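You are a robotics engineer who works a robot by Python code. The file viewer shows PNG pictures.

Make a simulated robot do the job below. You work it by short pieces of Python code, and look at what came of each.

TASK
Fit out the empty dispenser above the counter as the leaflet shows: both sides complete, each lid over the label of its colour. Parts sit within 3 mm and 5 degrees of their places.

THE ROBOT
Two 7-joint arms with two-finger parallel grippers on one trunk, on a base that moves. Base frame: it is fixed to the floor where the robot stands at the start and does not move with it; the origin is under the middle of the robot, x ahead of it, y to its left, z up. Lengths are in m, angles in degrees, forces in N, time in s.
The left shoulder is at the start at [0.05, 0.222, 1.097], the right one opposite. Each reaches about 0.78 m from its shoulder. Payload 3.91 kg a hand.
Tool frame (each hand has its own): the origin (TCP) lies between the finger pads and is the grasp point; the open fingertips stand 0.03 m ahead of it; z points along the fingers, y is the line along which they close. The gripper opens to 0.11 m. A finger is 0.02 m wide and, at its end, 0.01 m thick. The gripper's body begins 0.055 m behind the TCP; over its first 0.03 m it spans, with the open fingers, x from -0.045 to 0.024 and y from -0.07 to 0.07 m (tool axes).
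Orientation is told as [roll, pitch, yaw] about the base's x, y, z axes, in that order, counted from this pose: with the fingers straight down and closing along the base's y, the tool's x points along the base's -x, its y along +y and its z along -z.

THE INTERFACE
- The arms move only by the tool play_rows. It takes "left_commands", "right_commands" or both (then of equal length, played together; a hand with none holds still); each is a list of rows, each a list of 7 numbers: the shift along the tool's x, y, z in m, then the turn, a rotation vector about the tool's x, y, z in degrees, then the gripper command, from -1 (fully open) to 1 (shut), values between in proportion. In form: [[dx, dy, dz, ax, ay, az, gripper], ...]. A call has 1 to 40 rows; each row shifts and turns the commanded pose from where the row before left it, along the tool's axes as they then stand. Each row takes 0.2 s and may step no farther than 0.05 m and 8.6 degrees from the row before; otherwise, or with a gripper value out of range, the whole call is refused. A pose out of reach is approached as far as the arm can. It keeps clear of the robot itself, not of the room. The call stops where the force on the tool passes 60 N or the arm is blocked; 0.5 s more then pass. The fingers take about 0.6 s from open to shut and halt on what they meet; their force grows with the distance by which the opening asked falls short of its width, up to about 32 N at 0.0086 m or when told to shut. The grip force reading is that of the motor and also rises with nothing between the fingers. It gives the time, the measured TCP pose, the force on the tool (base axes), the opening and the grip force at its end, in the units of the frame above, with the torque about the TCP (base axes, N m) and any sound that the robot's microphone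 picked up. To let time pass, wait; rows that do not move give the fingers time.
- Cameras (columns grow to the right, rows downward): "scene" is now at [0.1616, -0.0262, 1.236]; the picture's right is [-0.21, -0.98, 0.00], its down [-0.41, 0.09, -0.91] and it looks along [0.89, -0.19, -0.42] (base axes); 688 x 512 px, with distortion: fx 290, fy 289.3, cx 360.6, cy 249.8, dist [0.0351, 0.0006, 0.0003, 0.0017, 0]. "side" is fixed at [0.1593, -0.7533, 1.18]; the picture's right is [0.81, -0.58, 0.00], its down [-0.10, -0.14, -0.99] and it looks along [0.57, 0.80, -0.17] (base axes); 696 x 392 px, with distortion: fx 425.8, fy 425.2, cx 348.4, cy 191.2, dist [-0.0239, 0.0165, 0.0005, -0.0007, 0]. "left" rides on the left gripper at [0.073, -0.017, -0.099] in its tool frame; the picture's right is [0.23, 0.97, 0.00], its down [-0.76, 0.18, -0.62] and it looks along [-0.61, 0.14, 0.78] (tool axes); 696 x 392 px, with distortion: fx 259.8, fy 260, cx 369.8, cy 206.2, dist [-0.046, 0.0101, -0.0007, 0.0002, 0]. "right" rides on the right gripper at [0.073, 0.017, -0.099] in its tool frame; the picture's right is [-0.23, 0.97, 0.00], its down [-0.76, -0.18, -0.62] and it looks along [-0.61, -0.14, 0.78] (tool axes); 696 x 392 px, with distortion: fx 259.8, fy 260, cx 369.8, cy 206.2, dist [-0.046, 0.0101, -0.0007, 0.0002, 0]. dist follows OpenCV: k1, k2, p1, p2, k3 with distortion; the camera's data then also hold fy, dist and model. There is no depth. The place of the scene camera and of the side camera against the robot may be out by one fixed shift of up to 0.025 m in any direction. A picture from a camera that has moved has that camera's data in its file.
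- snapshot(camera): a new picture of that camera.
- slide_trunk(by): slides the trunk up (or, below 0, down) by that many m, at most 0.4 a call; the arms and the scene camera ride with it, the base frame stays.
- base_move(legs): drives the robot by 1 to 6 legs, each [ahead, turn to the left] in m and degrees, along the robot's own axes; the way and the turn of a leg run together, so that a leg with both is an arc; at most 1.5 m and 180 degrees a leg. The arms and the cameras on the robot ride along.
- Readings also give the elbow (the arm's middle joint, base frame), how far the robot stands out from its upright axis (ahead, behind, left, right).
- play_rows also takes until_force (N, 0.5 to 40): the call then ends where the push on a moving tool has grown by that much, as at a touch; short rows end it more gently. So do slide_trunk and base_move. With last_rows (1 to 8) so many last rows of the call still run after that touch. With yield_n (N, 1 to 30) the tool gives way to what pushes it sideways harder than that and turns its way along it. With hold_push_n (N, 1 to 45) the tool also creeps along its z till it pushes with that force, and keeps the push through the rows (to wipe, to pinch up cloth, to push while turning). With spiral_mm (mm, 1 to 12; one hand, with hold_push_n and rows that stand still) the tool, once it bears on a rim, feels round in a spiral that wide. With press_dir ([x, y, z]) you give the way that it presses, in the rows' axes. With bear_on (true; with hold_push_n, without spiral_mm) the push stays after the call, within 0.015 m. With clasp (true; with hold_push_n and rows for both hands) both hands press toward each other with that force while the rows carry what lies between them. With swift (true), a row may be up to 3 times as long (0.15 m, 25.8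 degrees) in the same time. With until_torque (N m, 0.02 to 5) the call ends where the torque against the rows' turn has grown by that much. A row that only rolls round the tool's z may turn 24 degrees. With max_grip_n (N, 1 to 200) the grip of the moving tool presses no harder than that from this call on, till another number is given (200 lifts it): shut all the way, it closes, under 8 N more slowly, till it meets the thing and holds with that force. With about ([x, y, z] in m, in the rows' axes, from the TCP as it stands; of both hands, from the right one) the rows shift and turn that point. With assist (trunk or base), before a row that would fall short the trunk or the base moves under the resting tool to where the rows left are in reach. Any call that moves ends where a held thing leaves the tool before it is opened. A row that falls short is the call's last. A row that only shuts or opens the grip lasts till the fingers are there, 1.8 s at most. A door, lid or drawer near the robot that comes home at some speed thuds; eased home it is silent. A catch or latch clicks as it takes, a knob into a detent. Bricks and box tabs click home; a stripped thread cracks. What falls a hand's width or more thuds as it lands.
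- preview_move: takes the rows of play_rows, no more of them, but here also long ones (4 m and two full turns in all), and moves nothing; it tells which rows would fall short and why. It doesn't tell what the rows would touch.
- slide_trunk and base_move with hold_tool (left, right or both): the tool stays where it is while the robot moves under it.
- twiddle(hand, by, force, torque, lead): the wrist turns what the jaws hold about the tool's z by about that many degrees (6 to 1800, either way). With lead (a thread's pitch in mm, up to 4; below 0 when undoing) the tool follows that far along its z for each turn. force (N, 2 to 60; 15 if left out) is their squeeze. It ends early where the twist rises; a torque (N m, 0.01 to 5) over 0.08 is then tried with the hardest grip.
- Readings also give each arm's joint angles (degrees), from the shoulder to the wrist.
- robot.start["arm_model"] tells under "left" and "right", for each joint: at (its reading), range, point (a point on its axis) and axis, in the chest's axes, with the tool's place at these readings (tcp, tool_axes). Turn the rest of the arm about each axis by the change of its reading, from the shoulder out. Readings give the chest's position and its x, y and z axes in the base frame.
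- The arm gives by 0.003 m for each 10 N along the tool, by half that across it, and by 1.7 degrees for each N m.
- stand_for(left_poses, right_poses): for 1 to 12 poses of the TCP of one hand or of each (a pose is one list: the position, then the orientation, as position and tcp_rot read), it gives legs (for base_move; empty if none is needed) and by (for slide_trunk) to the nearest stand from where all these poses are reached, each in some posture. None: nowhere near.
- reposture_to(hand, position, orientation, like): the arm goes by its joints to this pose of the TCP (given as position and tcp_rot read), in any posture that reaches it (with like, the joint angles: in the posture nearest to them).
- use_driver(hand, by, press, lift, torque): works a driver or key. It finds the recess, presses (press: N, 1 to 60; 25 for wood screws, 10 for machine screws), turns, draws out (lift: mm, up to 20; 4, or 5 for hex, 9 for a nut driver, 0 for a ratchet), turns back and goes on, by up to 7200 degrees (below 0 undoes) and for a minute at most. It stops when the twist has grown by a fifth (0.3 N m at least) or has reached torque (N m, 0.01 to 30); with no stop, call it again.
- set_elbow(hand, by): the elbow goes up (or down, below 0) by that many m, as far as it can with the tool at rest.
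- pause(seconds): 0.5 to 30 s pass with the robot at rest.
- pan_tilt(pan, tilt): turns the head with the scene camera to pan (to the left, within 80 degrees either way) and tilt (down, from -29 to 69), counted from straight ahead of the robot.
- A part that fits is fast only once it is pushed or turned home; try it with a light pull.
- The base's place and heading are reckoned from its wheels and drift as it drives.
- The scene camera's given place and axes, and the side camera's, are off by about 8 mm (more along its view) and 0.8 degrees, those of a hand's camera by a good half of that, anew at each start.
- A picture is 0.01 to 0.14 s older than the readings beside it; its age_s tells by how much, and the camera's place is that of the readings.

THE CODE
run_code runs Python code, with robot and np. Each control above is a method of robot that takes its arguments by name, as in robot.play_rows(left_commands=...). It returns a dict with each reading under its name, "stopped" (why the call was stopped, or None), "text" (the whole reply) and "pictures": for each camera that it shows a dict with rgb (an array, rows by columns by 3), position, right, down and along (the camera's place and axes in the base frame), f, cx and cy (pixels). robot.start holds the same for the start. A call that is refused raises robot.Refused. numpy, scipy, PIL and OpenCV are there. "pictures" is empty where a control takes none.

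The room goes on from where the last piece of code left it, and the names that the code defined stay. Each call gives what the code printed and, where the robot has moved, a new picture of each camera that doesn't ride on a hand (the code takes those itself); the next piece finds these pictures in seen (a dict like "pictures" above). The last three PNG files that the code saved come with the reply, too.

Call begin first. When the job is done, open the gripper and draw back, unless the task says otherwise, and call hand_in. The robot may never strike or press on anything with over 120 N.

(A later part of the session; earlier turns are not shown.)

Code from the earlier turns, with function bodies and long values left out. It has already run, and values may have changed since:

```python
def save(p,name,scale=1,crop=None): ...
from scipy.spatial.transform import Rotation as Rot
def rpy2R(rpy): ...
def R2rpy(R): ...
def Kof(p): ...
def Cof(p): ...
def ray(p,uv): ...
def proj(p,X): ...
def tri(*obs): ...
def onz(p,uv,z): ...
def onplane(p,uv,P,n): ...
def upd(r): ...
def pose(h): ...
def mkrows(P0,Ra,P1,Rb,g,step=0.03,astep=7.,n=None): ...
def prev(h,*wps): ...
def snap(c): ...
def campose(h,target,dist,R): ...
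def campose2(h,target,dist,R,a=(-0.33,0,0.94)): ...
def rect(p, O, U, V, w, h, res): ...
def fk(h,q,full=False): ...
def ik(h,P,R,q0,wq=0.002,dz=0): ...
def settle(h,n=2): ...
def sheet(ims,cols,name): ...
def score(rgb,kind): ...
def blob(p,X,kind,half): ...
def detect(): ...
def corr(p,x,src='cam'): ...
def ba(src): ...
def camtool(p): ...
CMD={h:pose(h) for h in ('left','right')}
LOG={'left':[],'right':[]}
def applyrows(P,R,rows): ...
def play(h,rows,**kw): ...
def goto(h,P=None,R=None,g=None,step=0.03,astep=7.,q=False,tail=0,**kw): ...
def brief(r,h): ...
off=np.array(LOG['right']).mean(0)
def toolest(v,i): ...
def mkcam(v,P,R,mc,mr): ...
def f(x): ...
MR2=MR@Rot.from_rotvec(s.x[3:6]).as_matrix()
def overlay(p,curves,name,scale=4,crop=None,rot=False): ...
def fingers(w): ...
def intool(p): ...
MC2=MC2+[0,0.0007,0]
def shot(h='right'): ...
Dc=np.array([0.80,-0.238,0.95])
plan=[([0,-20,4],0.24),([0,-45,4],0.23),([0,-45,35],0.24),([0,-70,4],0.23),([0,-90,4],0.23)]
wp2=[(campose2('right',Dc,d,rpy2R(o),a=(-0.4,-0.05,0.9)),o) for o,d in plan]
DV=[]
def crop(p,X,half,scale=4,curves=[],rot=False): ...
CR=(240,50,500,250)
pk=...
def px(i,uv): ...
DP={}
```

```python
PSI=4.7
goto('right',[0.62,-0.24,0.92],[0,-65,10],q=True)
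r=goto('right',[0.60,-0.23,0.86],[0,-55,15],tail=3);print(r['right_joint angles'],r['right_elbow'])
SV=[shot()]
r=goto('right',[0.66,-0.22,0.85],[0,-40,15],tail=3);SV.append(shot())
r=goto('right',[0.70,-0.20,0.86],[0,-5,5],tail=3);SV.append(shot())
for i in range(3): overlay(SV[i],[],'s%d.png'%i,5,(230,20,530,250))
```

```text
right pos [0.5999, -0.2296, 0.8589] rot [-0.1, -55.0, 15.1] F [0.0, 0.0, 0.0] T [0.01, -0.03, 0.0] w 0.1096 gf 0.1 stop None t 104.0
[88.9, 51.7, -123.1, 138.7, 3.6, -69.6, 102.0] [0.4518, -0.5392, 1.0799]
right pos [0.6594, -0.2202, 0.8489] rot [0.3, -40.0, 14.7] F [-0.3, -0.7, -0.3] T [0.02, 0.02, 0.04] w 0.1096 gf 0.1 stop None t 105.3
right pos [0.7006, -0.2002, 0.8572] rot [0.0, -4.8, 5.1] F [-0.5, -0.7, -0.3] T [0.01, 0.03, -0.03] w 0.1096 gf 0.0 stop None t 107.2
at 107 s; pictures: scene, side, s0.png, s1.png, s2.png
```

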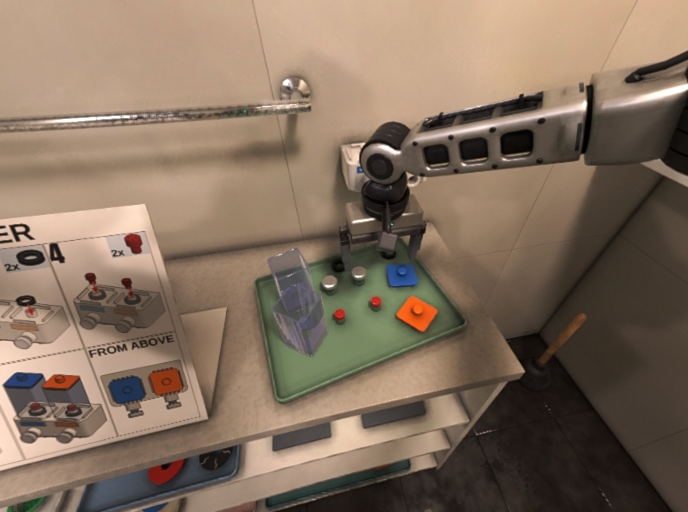

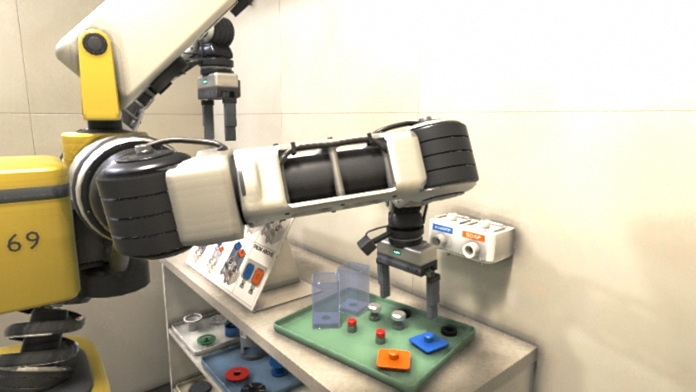

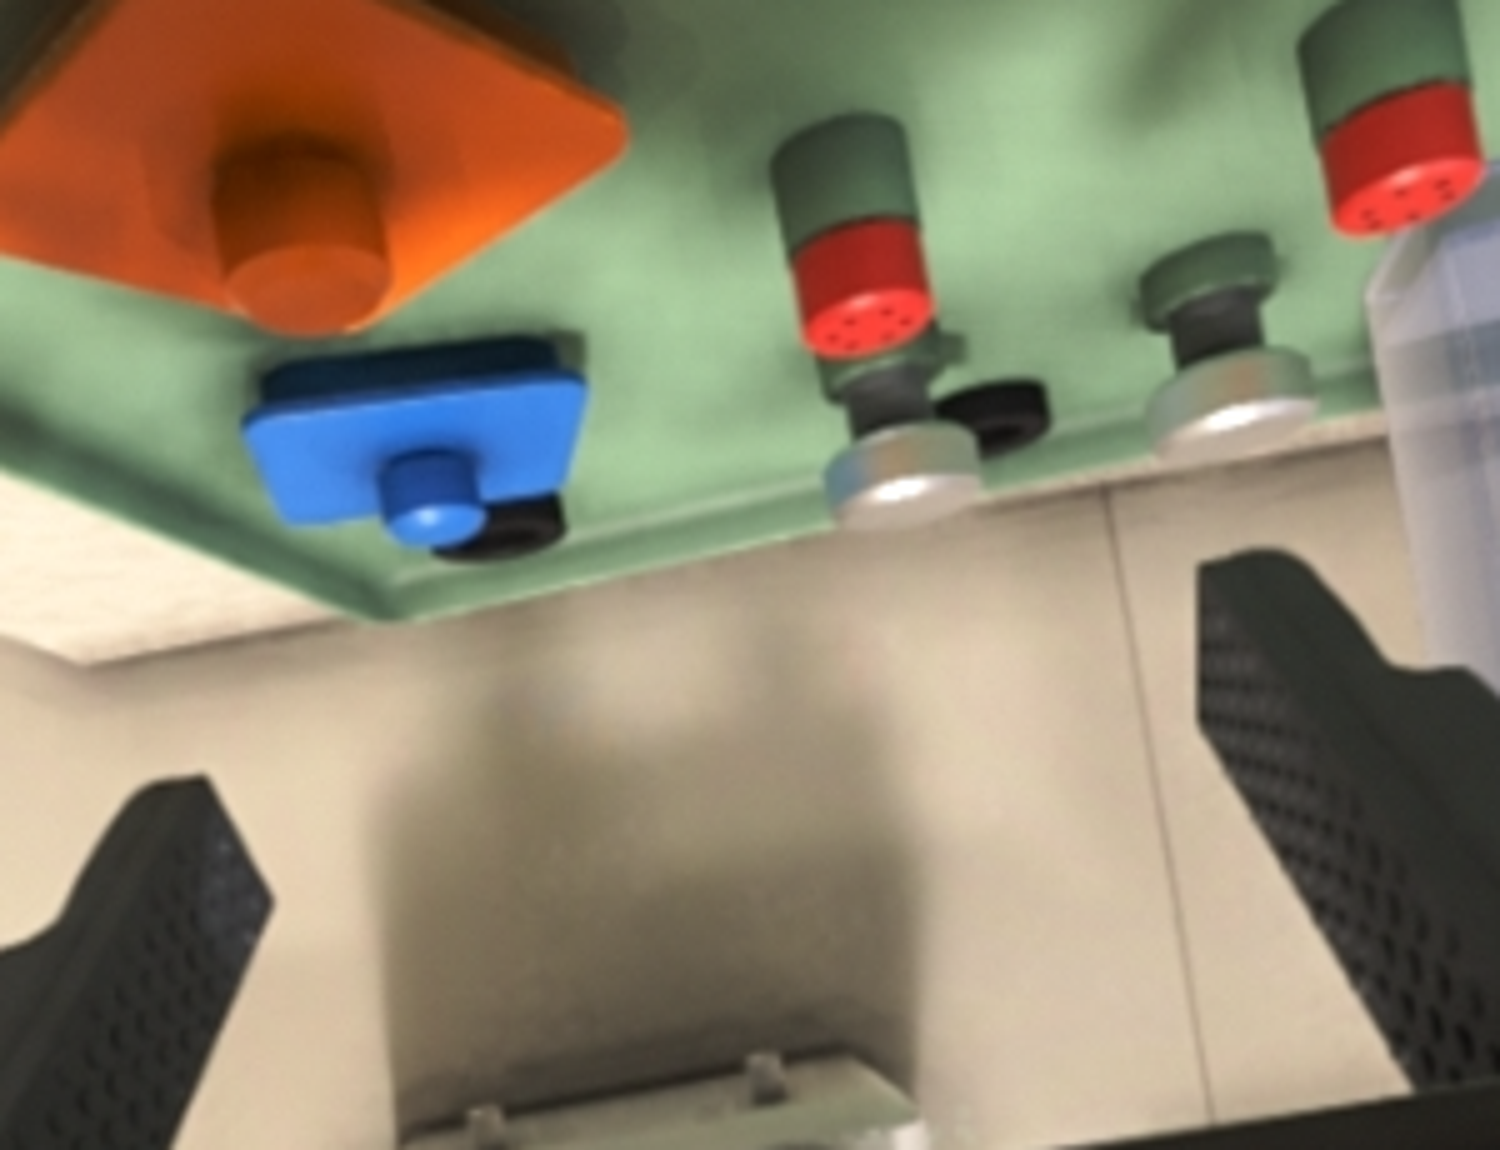

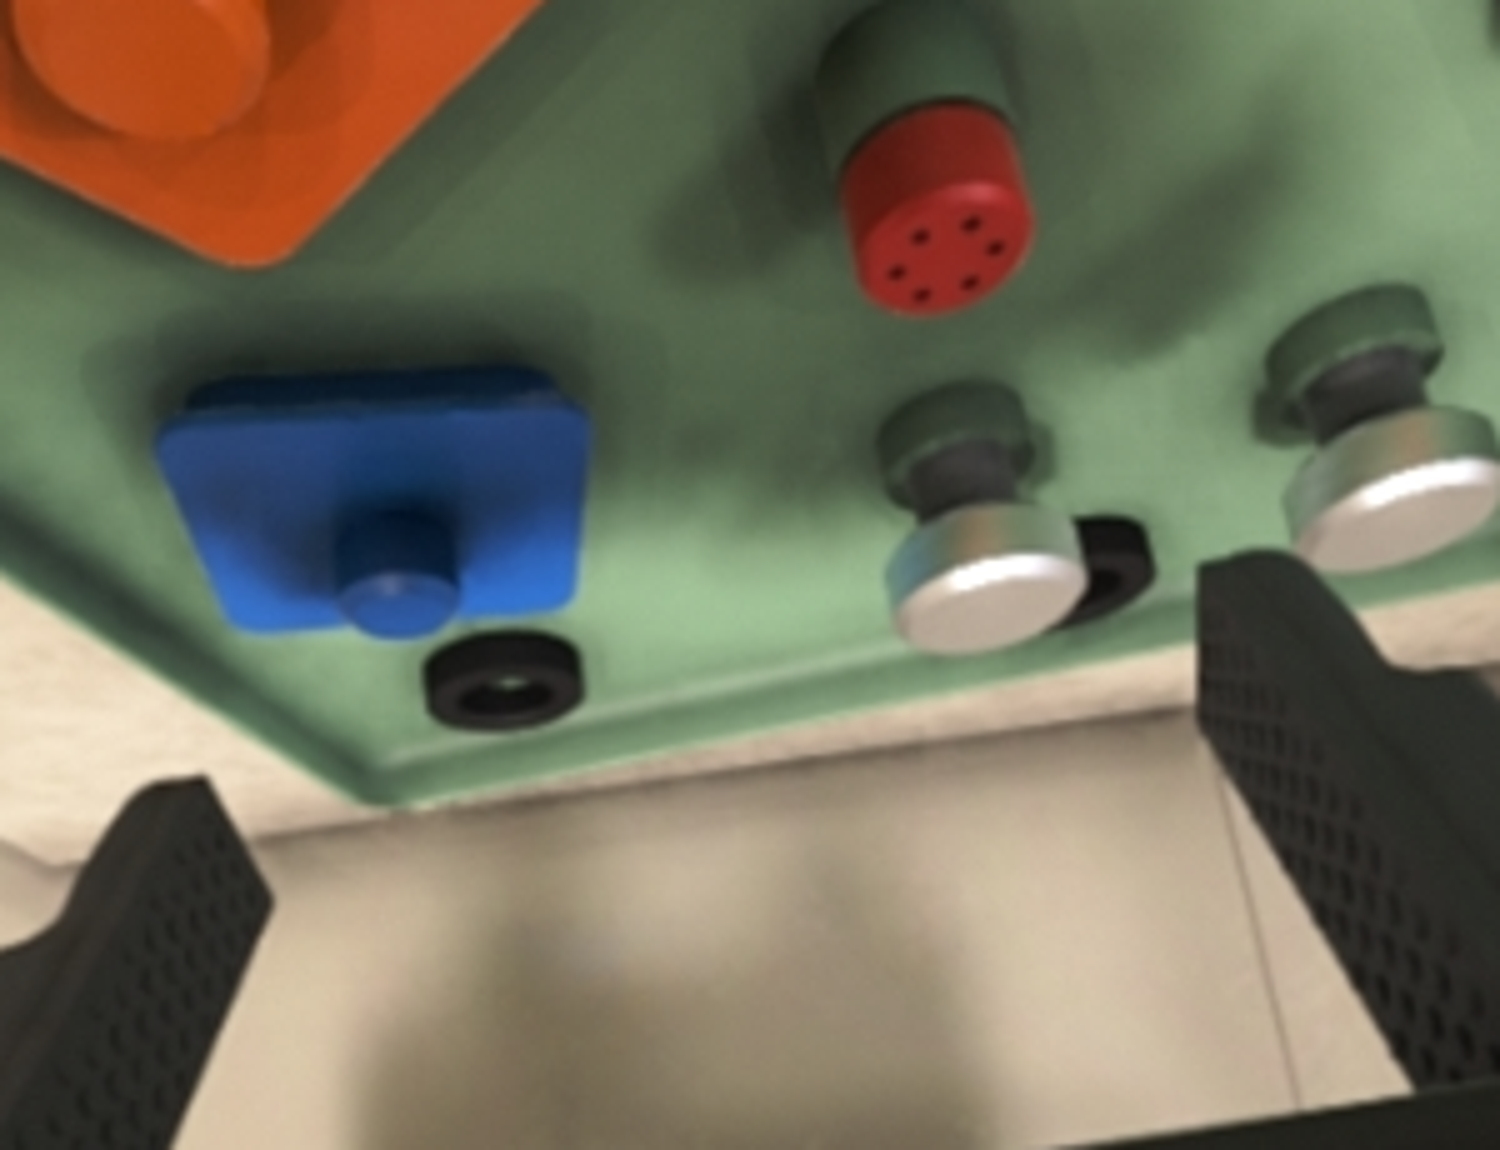

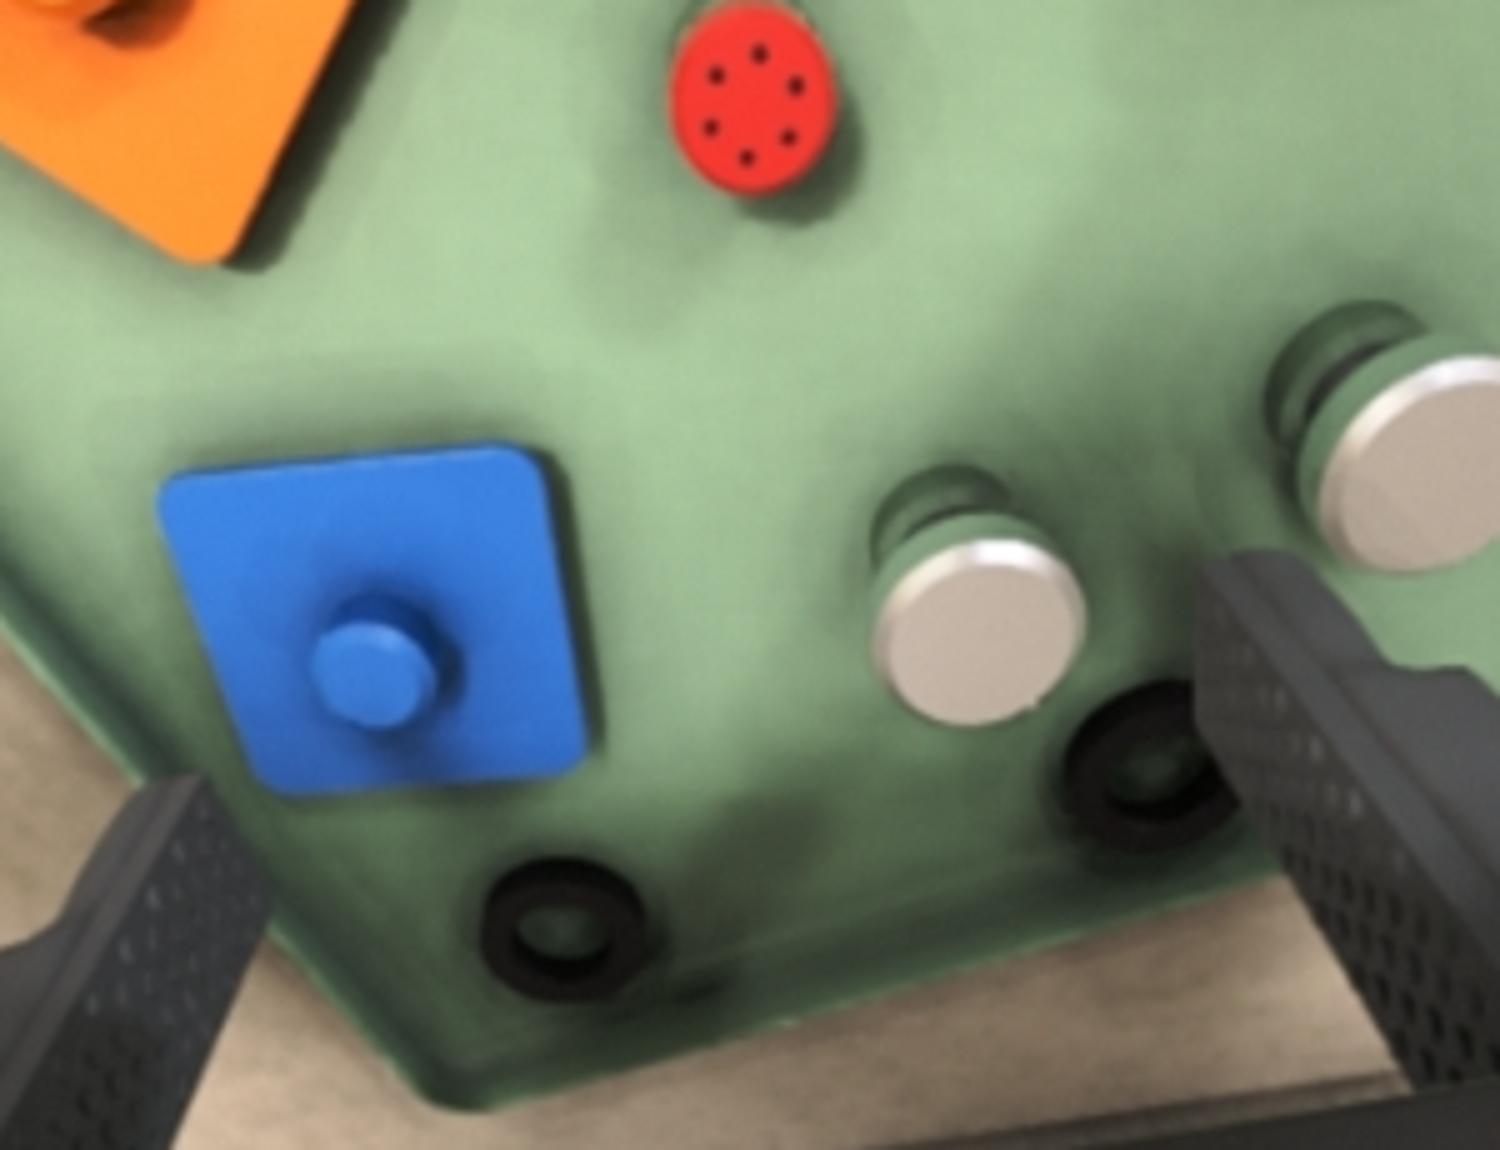

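```python
def px5(uv): return np.array(uv)/5+[230,20]-0.5
pk={'bR':[(907,503),(991,606),(980,635)],'bL':[(1236,432),(1397,517),(1432,466)],'vRt':[(868,327),(946,255),(753,106)],'kB':[(434,526),(398,605),(372,675)],'gRt':[None,(505,690),(563,938)],'gLt':[None,None,(1156,778)],'vLt':[(1408,199)],'kO':[(308,290),(143,50)]}
TP={}
for k,l in pk.items():
    ob=[(SV[i],px5(uv)) for i,uv in enumerate(l) if uv]
    if len(ob)>1: TP[k],e=tri(*ob);print(k,TP[k],e*1000)
def circ(c,r,ax=(0,0,1),n=48):
    ax=np.array(ax,float);ax/=np.linalg.norm(ax);u=np.cross(ax,[0,1,0] if abs(ax[1])<0.9 else [1,0,0]);u/=np.linalg.norm(u);v=np.cross(ax,u)
    t=np.linspace(0,2*np.pi,n+1);return np.array(c)+r*(np.outer(np.cos(t),u)+np.outer(np.sin(t),v))
Z=np.array([0,0,1.])
def cv_():
    cs=[]
    for k in('bR','bL'):
        c=TP[k];cs+=[circ(c-0.002*Z,0.0145),circ(c-0.012*Z,0.0145),circ(c-0.029*Z,0.0085),circ(c-0.029*Z,0.0125),circ(c-0.038*Z,0.0125)]
    c=TP['vRt'];cs+=[circ(c-0.001*Z,0.009),circ(c-0.011*Z,0.009),circ(c-0.026*Z,0.0095)]
    c=TP['gRt'];cs+=[circ(c,0.016),circ(c,0.009),circ(c-0.008*Z,0.016)]
    return cs
for i in range(3): overlay(SV[i],cv_(),'s%d.png'%i,6,(300,20,540,230))
```

```text
bR [ 0.713  -0.1626  0.7957] [0.2759 0.4986 0.7689]
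bL [ 0.6968 -0.1058  0.7958] [0.5397 0.8974 0.3794]
vRt [ 0.6481 -0.1857  0.7876] [0.3426 0.4515 0.7289]
kB [ 0.7117 -0.2491  0.7867] [0.3744 0.6562 1.0277]
gRt [ 0.7829 -0.2367  0.7704] [0.5703 0.5703]
kO [ 0.6215 -0.256   0.7857] [0.1679 0.1679]
at 107 s; pictures: s0.png, s1.png, s2.png
```

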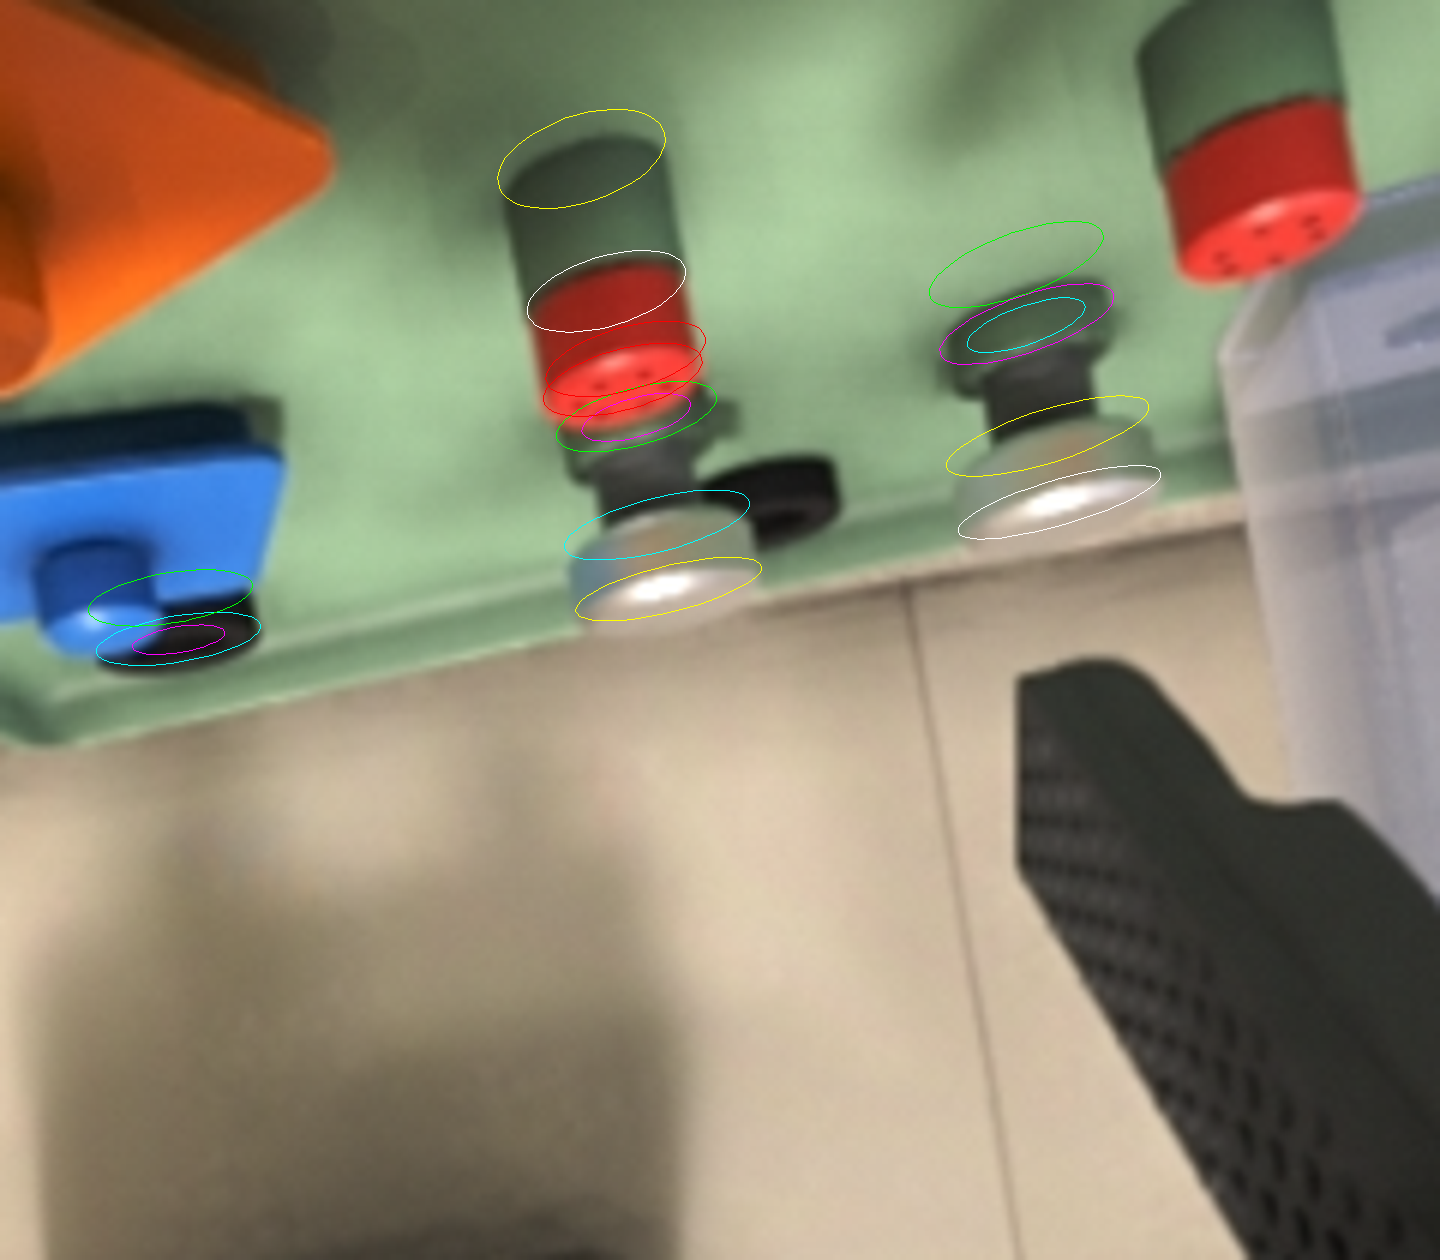

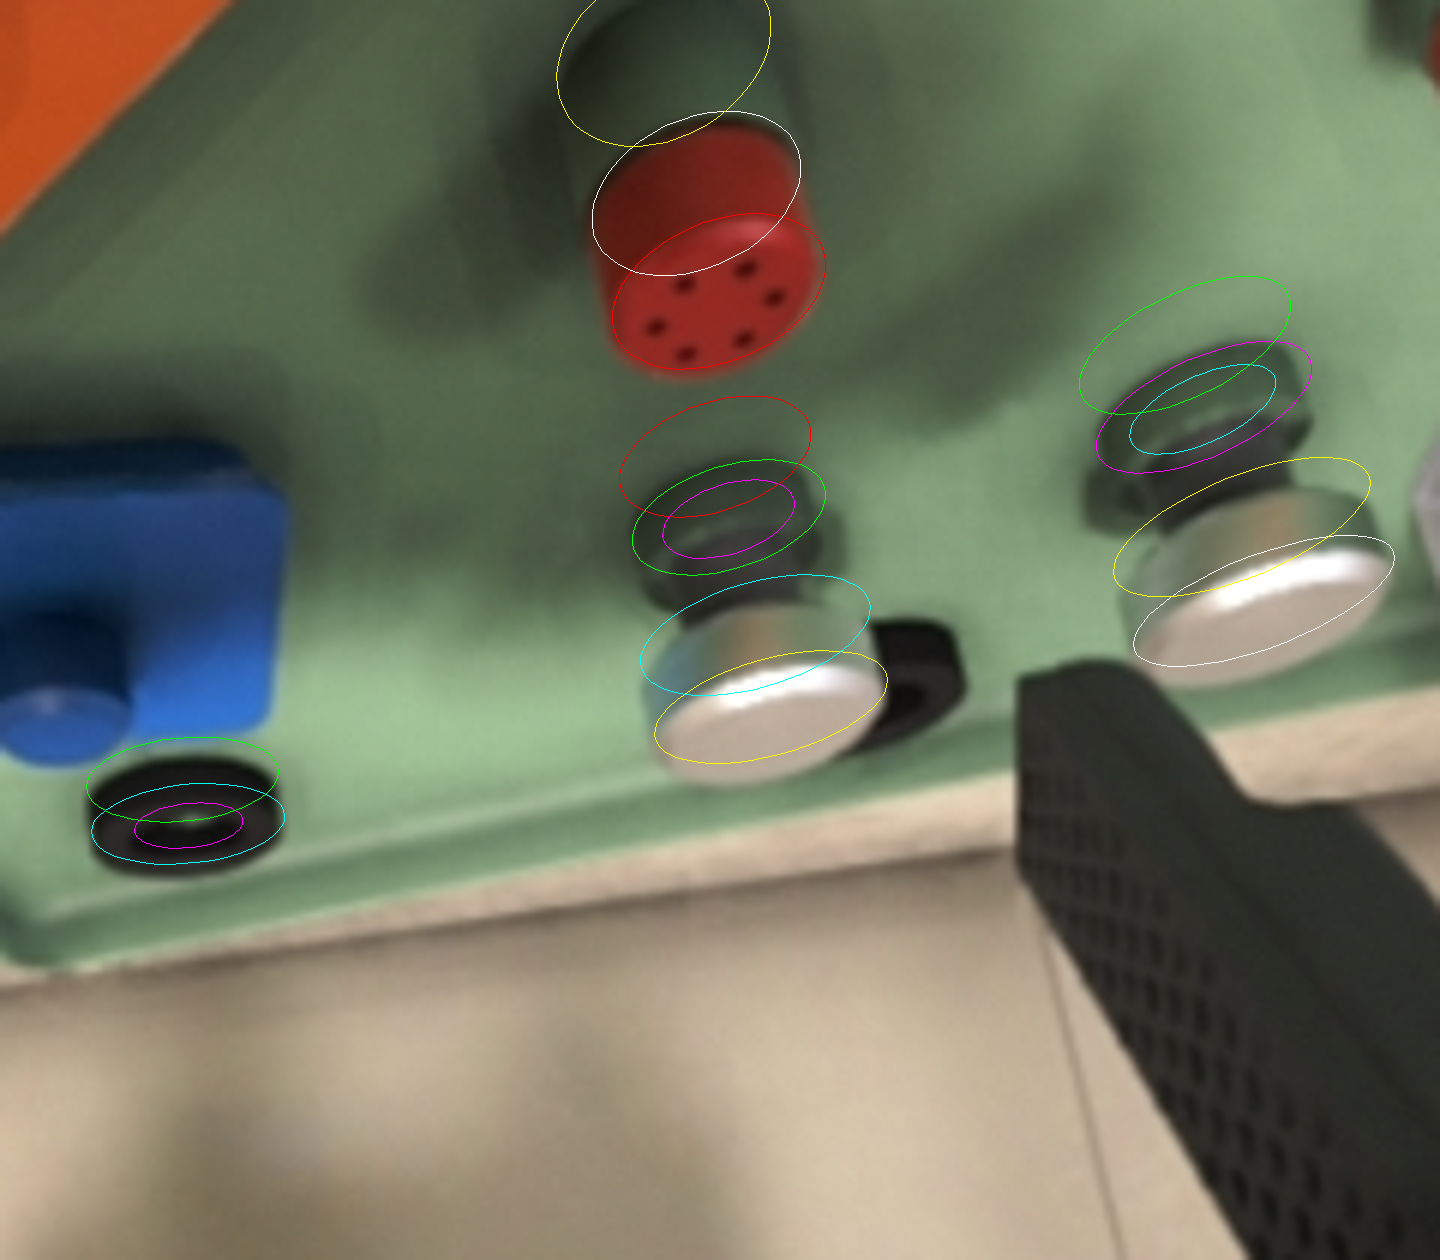

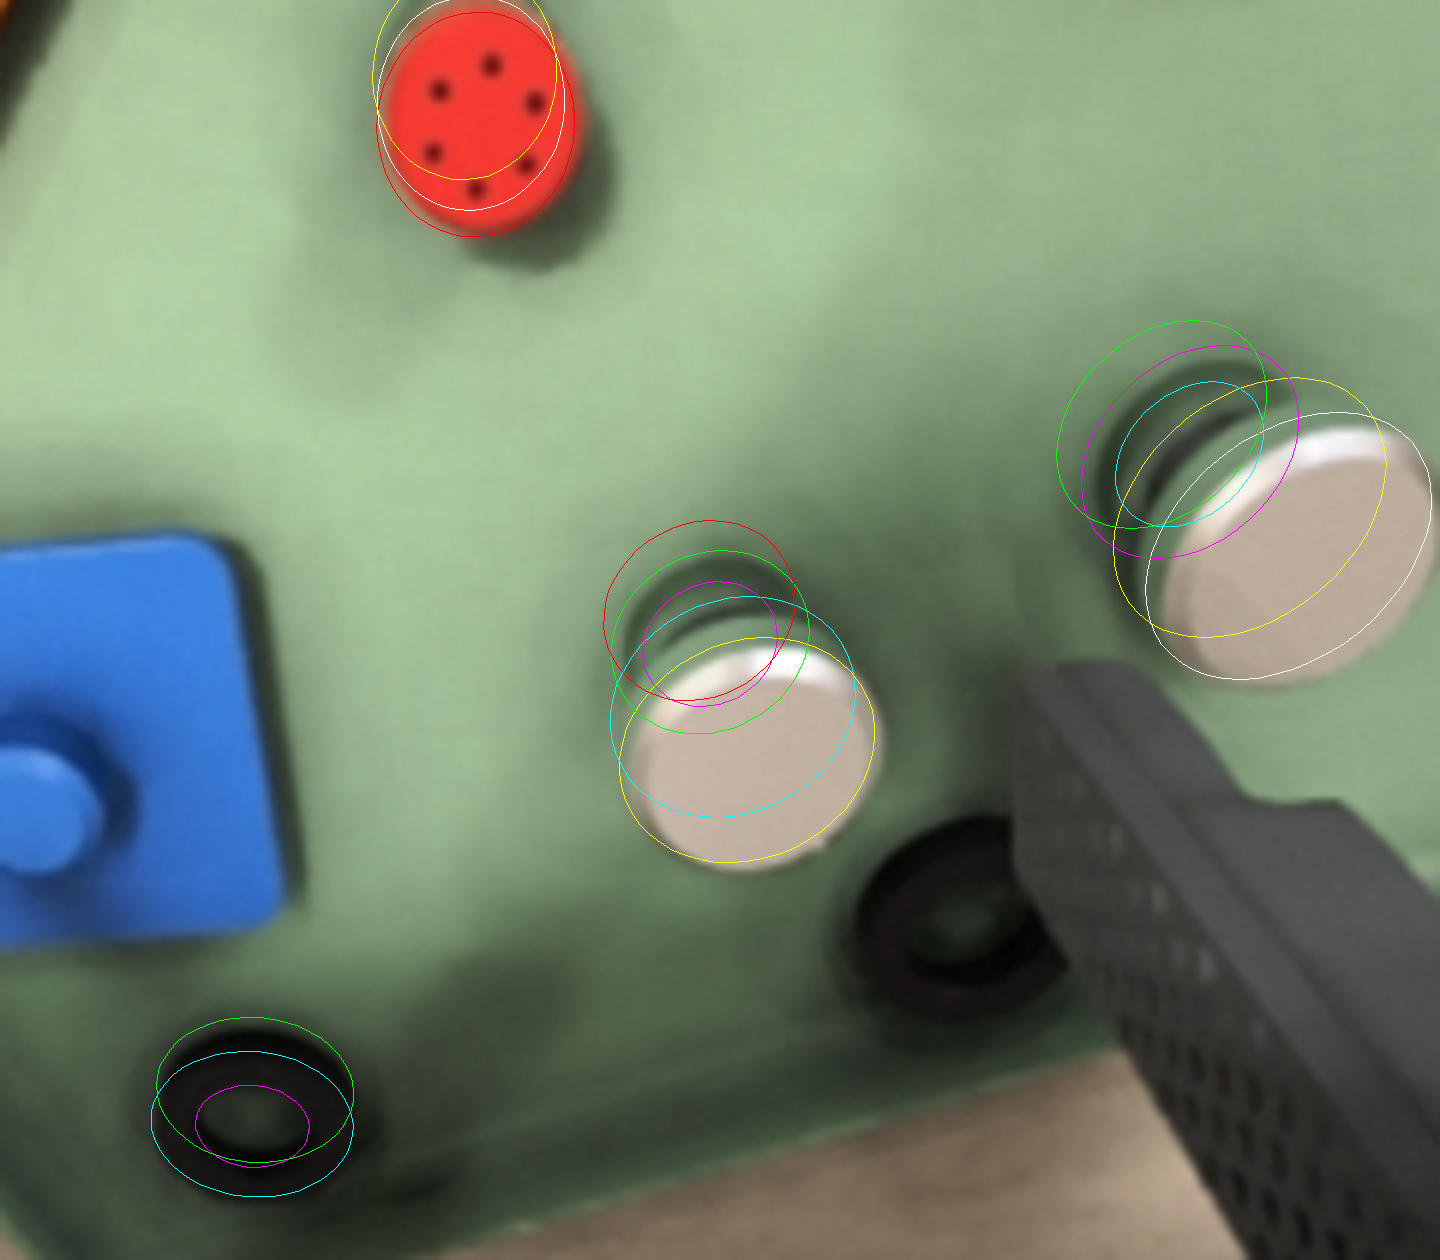

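```python
r=goto('right',[0.64,-0.16,0.95],[0,-5,5],q=True)
r=goto('right',[0.63,-0.07,0.96],[0,0,5],tail=3);KV=[shot()]
r=goto('right',[0.56,-0.13,0.94],[0,-25,40],tail=3);KV.append(shot())
r=goto('right',[0.66,-0.15,0.94],[0,-20,85],tail=3);KV.append(shot())
for i in range(3): overlay(KV[i],[],'s%d.png'%i,4,(220,0,560,270))
```

```text
right pos [0.6286, -0.0705, 0.9585] rot [0.0, -0.1, 5.1] F [1.1, 0.1, 1.0] T [0.01, 0.05, 0.03] w 0.1096 gf 0.0 stop None t 109.9
right pos [0.5588, -0.1324, 0.9383] rot [-0.2, -25.0, 39.9] F [0.3, 0.1, -0.3] T [0.02, 0.0, -0.02] w 0.1096 gf 0.1 stop None t 112.0
right pos [0.6575, -0.1517, 0.94] rot [0.1, -20.2, 85.2] F [1.0, 0.7, 0.5] T [-0.06, 0.01, -0.05] w 0.1096 gf 0.0 stop None t 114.1
at 114 s; pictures: scene, side, s0.png, s1.png, s2.png
```

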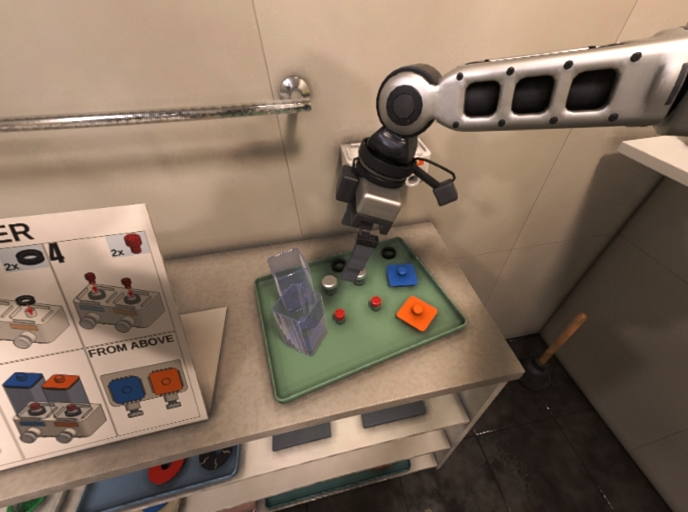

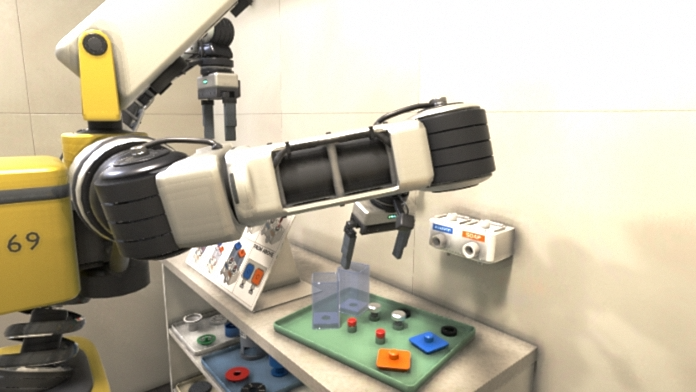

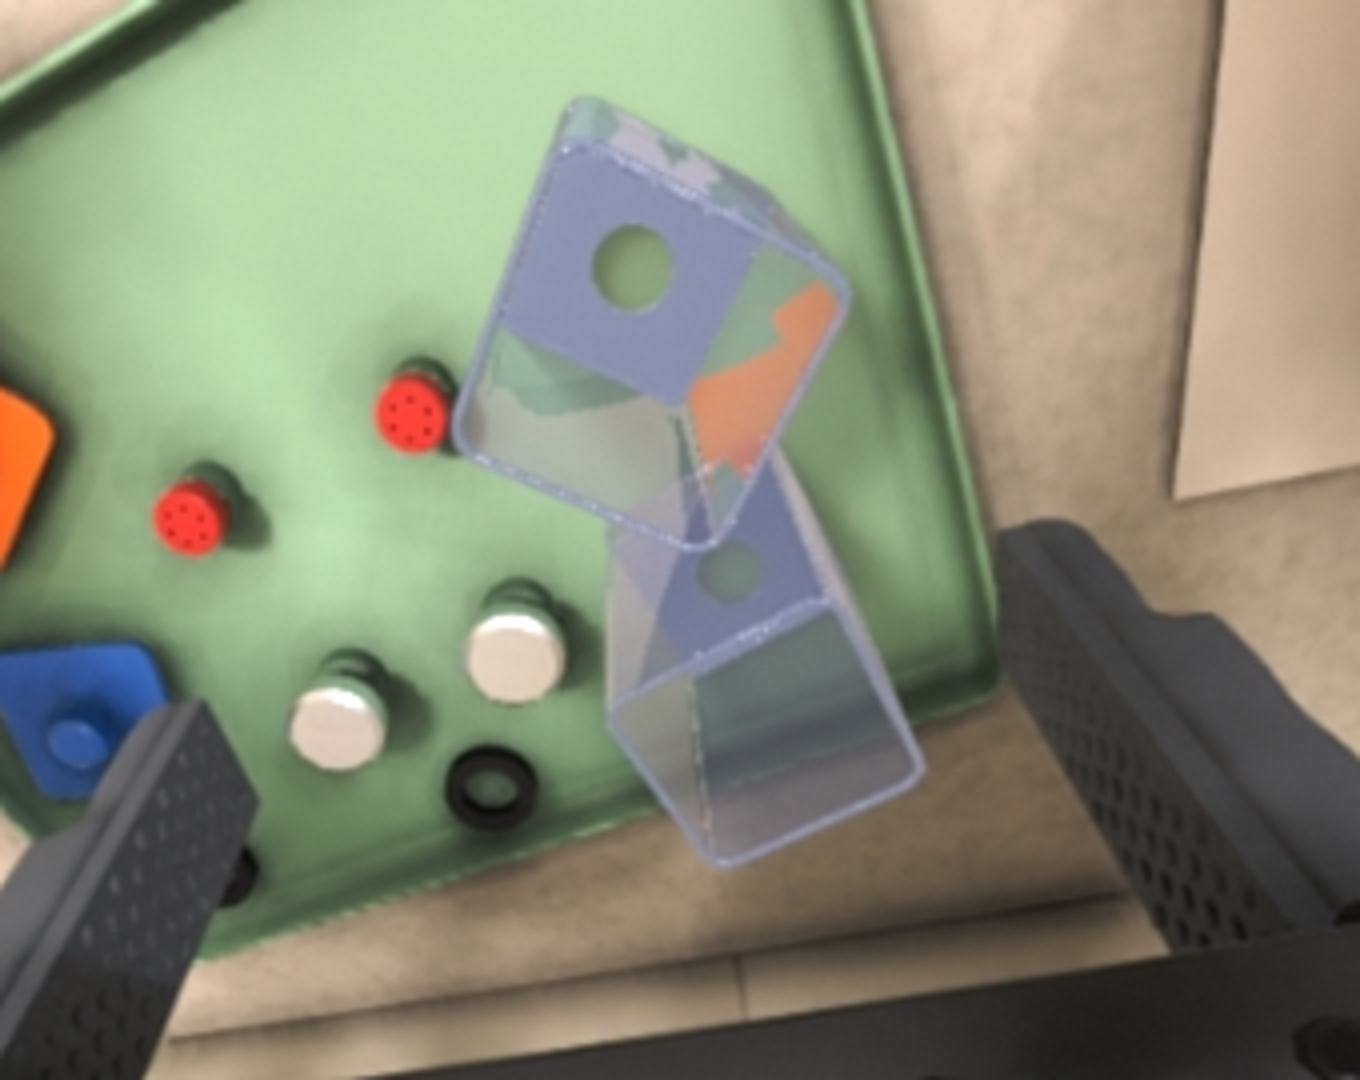

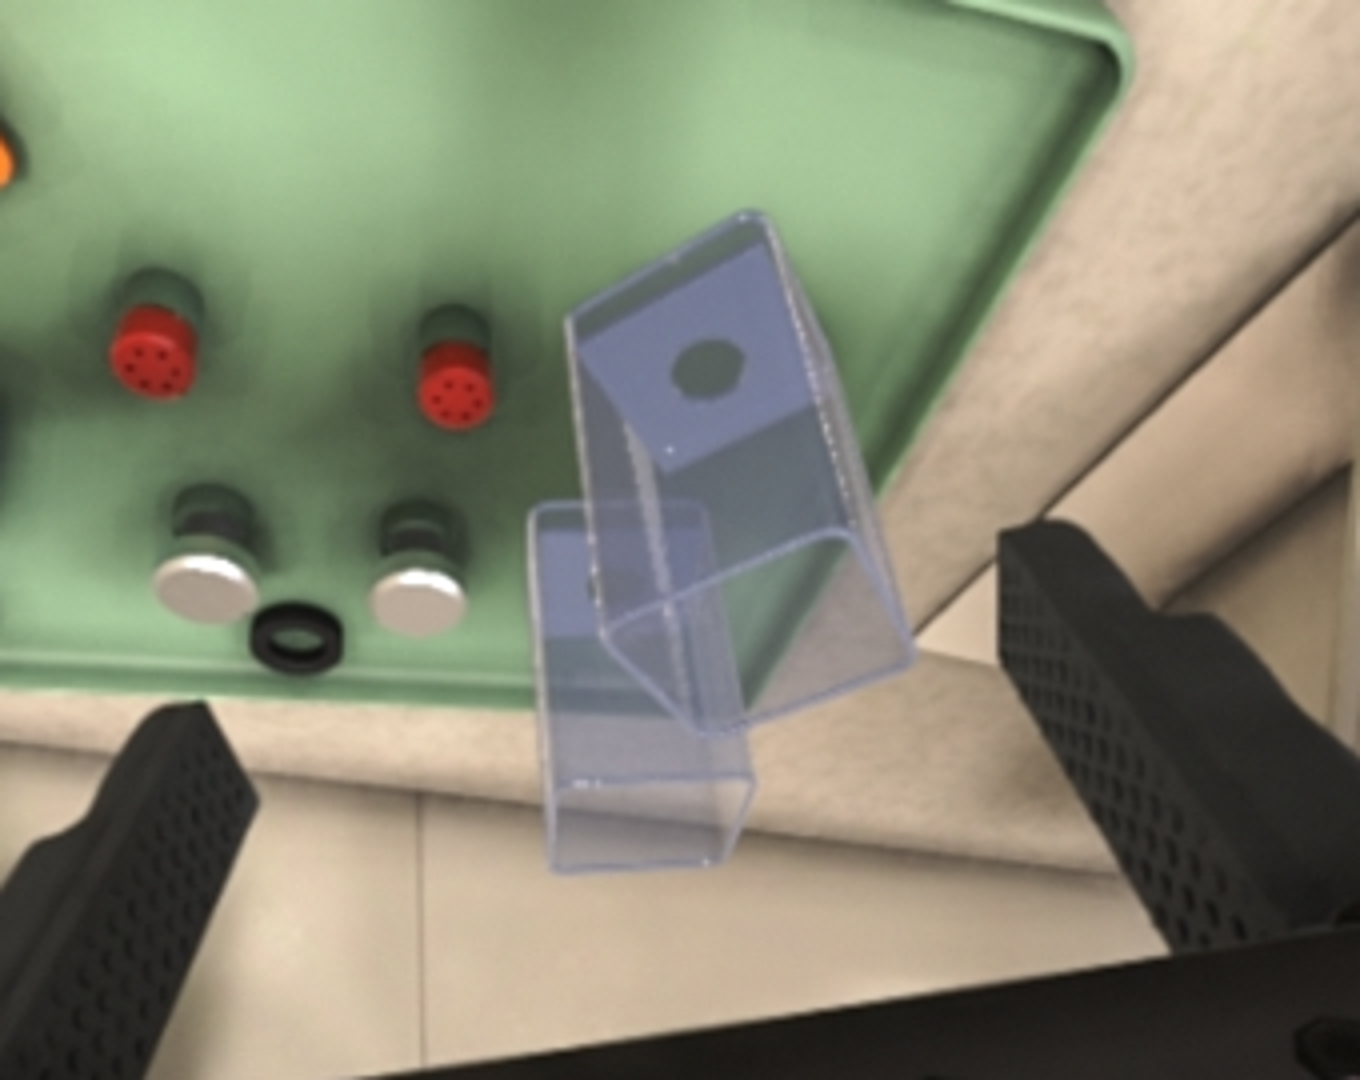

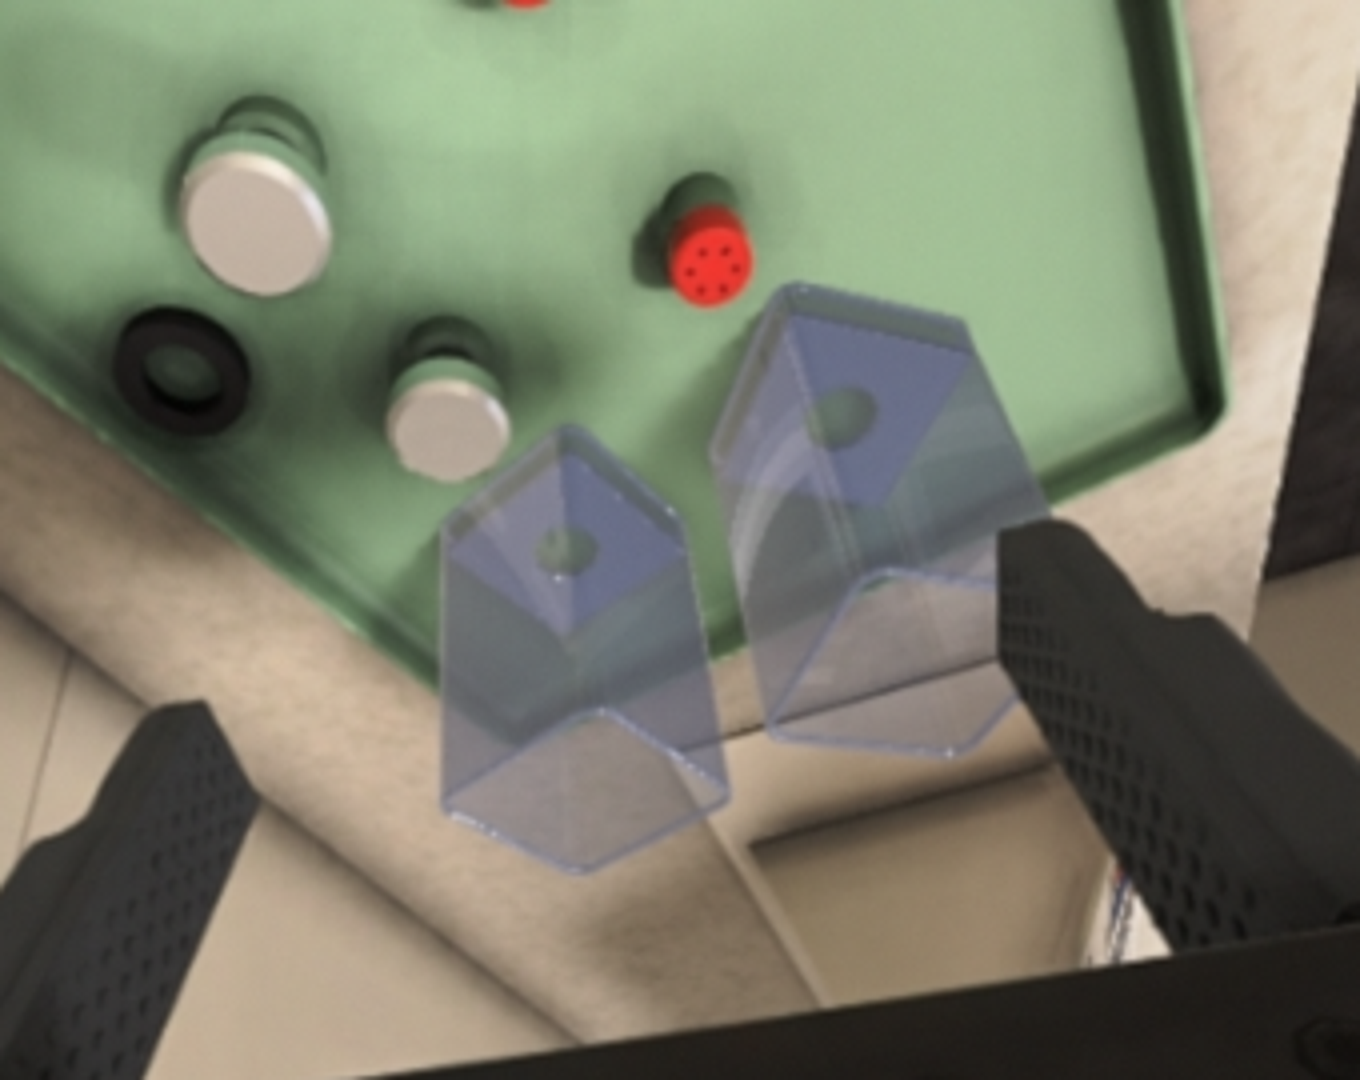

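```python
def px4(uv): return np.array(uv)/4+[220,0]-0.5
def rsq(c,yaw,a,rc=0.005,n=6,R=None):
    pts=[]
    for k in range(4):
        cc=(a/2-rc)*np.array([[1,1],[-1,1],[-1,-1],[1,-1]][k])
        for t in np.linspace(k*np.pi/2,(k+1)*np.pi/2,n): pts.append([cc[0]+rc*np.cos(t),cc[1]+rc*np.sin(t),0])
    pts.append(pts[0]);Rm=Rot.from_euler('z',yaw,degrees=True).as_matrix()
    if R is not None: Rm=R@Rm
    return np.array(c)+np.array(pts)@Rm.T
pk={'A1':[(568,148),(602,638),(880,570)],'A2':[(846,288),(848,535),None],'A3':[(706,546),(912,660),(955,752)],'A4':[(460,445),(708,733),(770,735)],
'Ah':[(633,268),(709,370),(842,417)],
'B1':[(612,715),(556,787),(598,710)],'B2':[(826,602),(750,778),(728,800)],'B3':[(920,772),(720,862),(580,872)],'B4':[(720,864),(556,870),(446,806)],'Bh':[(730,572),None,(567,551)],
'bL':[(516,662),(418,604),(448,434)],'bR':[(338,731),(205,592),(256,227)],'vLt':[(410,417),(455,400),(711,271)],'gL':[(491,791),(296,644),(182,377)]}
pk['A1']=[(568,148),(602,638),(880,570)]
for k,l in pk.items():
    ob=[(KV[i],px4(uv)) for i,uv in enumerate(l) if uv]
    X,e=tri(*ob);print(k,X,e*1000);TP[k+'_']=X
```

```text
A1 [ 0.598  -0.0816  0.858 ] [30.7905 20.2924 13.5151]
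A2 [ 0.6101 -0.0138  0.8105] [1.2215 1.2215]
A3 [ 0.6055 -0.044   0.8803] [25.961  22.6275  5.267 ]
A4 [ 0.6202 -0.0804  0.8832] [15.5566 12.4348 19.338 ]
Ah [ 0.6051 -0.0577  0.7742] [0.6288 1.0584 0.6491]
B1 [ 0.6762 -0.0738  0.863 ] [0.5757 0.1704 0.4527]
B2 [ 0.6555 -0.0264  0.8633] [0.6716 0.8353 0.3886]
B3 [ 0.7022 -0.0052  0.8632] [0.5866 1.1155 0.6619]
B4 [ 0.7221 -0.0528  0.8638] [0.8034 1.0076 0.4095]
Bh [ 0.6892 -0.0401  0.7743] [0.1288 0.1288]
bL [ 0.6987 -0.1037  0.7937] [0.6298 0.7684 0.269 ]
bR [ 0.7142 -0.1619  0.7938] [0.414  0.6754 0.7376]
vLt [ 0.6294 -0.118   0.7873] [0.5349 0.5684 0.4782]
gL [ 0.7606 -0.1262  0.77  ] [0.3778 0.8553 0.551 ]
at 114 s; pictures: none, as the robot has not moved
```

```python
Ac=np.array([onz(KV[0],px4(uv),0.8633) for uv in [(568,148),(846,288),(706,546),(460,445)]]);print(Ac,Ac.mean(0))
Bc=np.array([TP['B%d_'%i] for i in(1,2,3,4)]);print(Bc.mean(0))
def sqyaw(c):
    d=c-c.mean(0);a=np.arctan2(d[:,1],d[:,0]);return np.degrees(np.angle(np.exp(4j*(a-np.pi/4)).sum())/4)
TK={'A':(Ac.mean(0),sqyaw(Ac)),'B':(Bc.mean(0),sqyaw(Bc))};print(TK)
cs=[]
for c,y in TK.values(): cs+=[rsq(c,y,0.057),rsq(c-0.098*Z,y,0.057),circ(c-0.089*Z,0.01)]
for i in range(3): overlay(KV[i],cs,'s%d.png'%i,5,(300,10,500,230))
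```

```text
[[ 0.5705 -0.0664  0.8633]
 [ 0.5972 -0.0229  0.8633]
 [ 0.6404 -0.0503  0.8633]
 [ 0.6141 -0.0937  0.8633]] [ 0.6056 -0.0583  0.8633]
[ 0.689  -0.0396  0.8633]
{'A': (array([ 0.6056, -0.0583,  0.8633]), np.float64(-31.780034232689676)), 'B': (array([ 0.689 , -0.0396,  0.8633]), np.float64(23.771488251013338))}
at 114 s; pictures: s0.png, s1.png, s2.png
```

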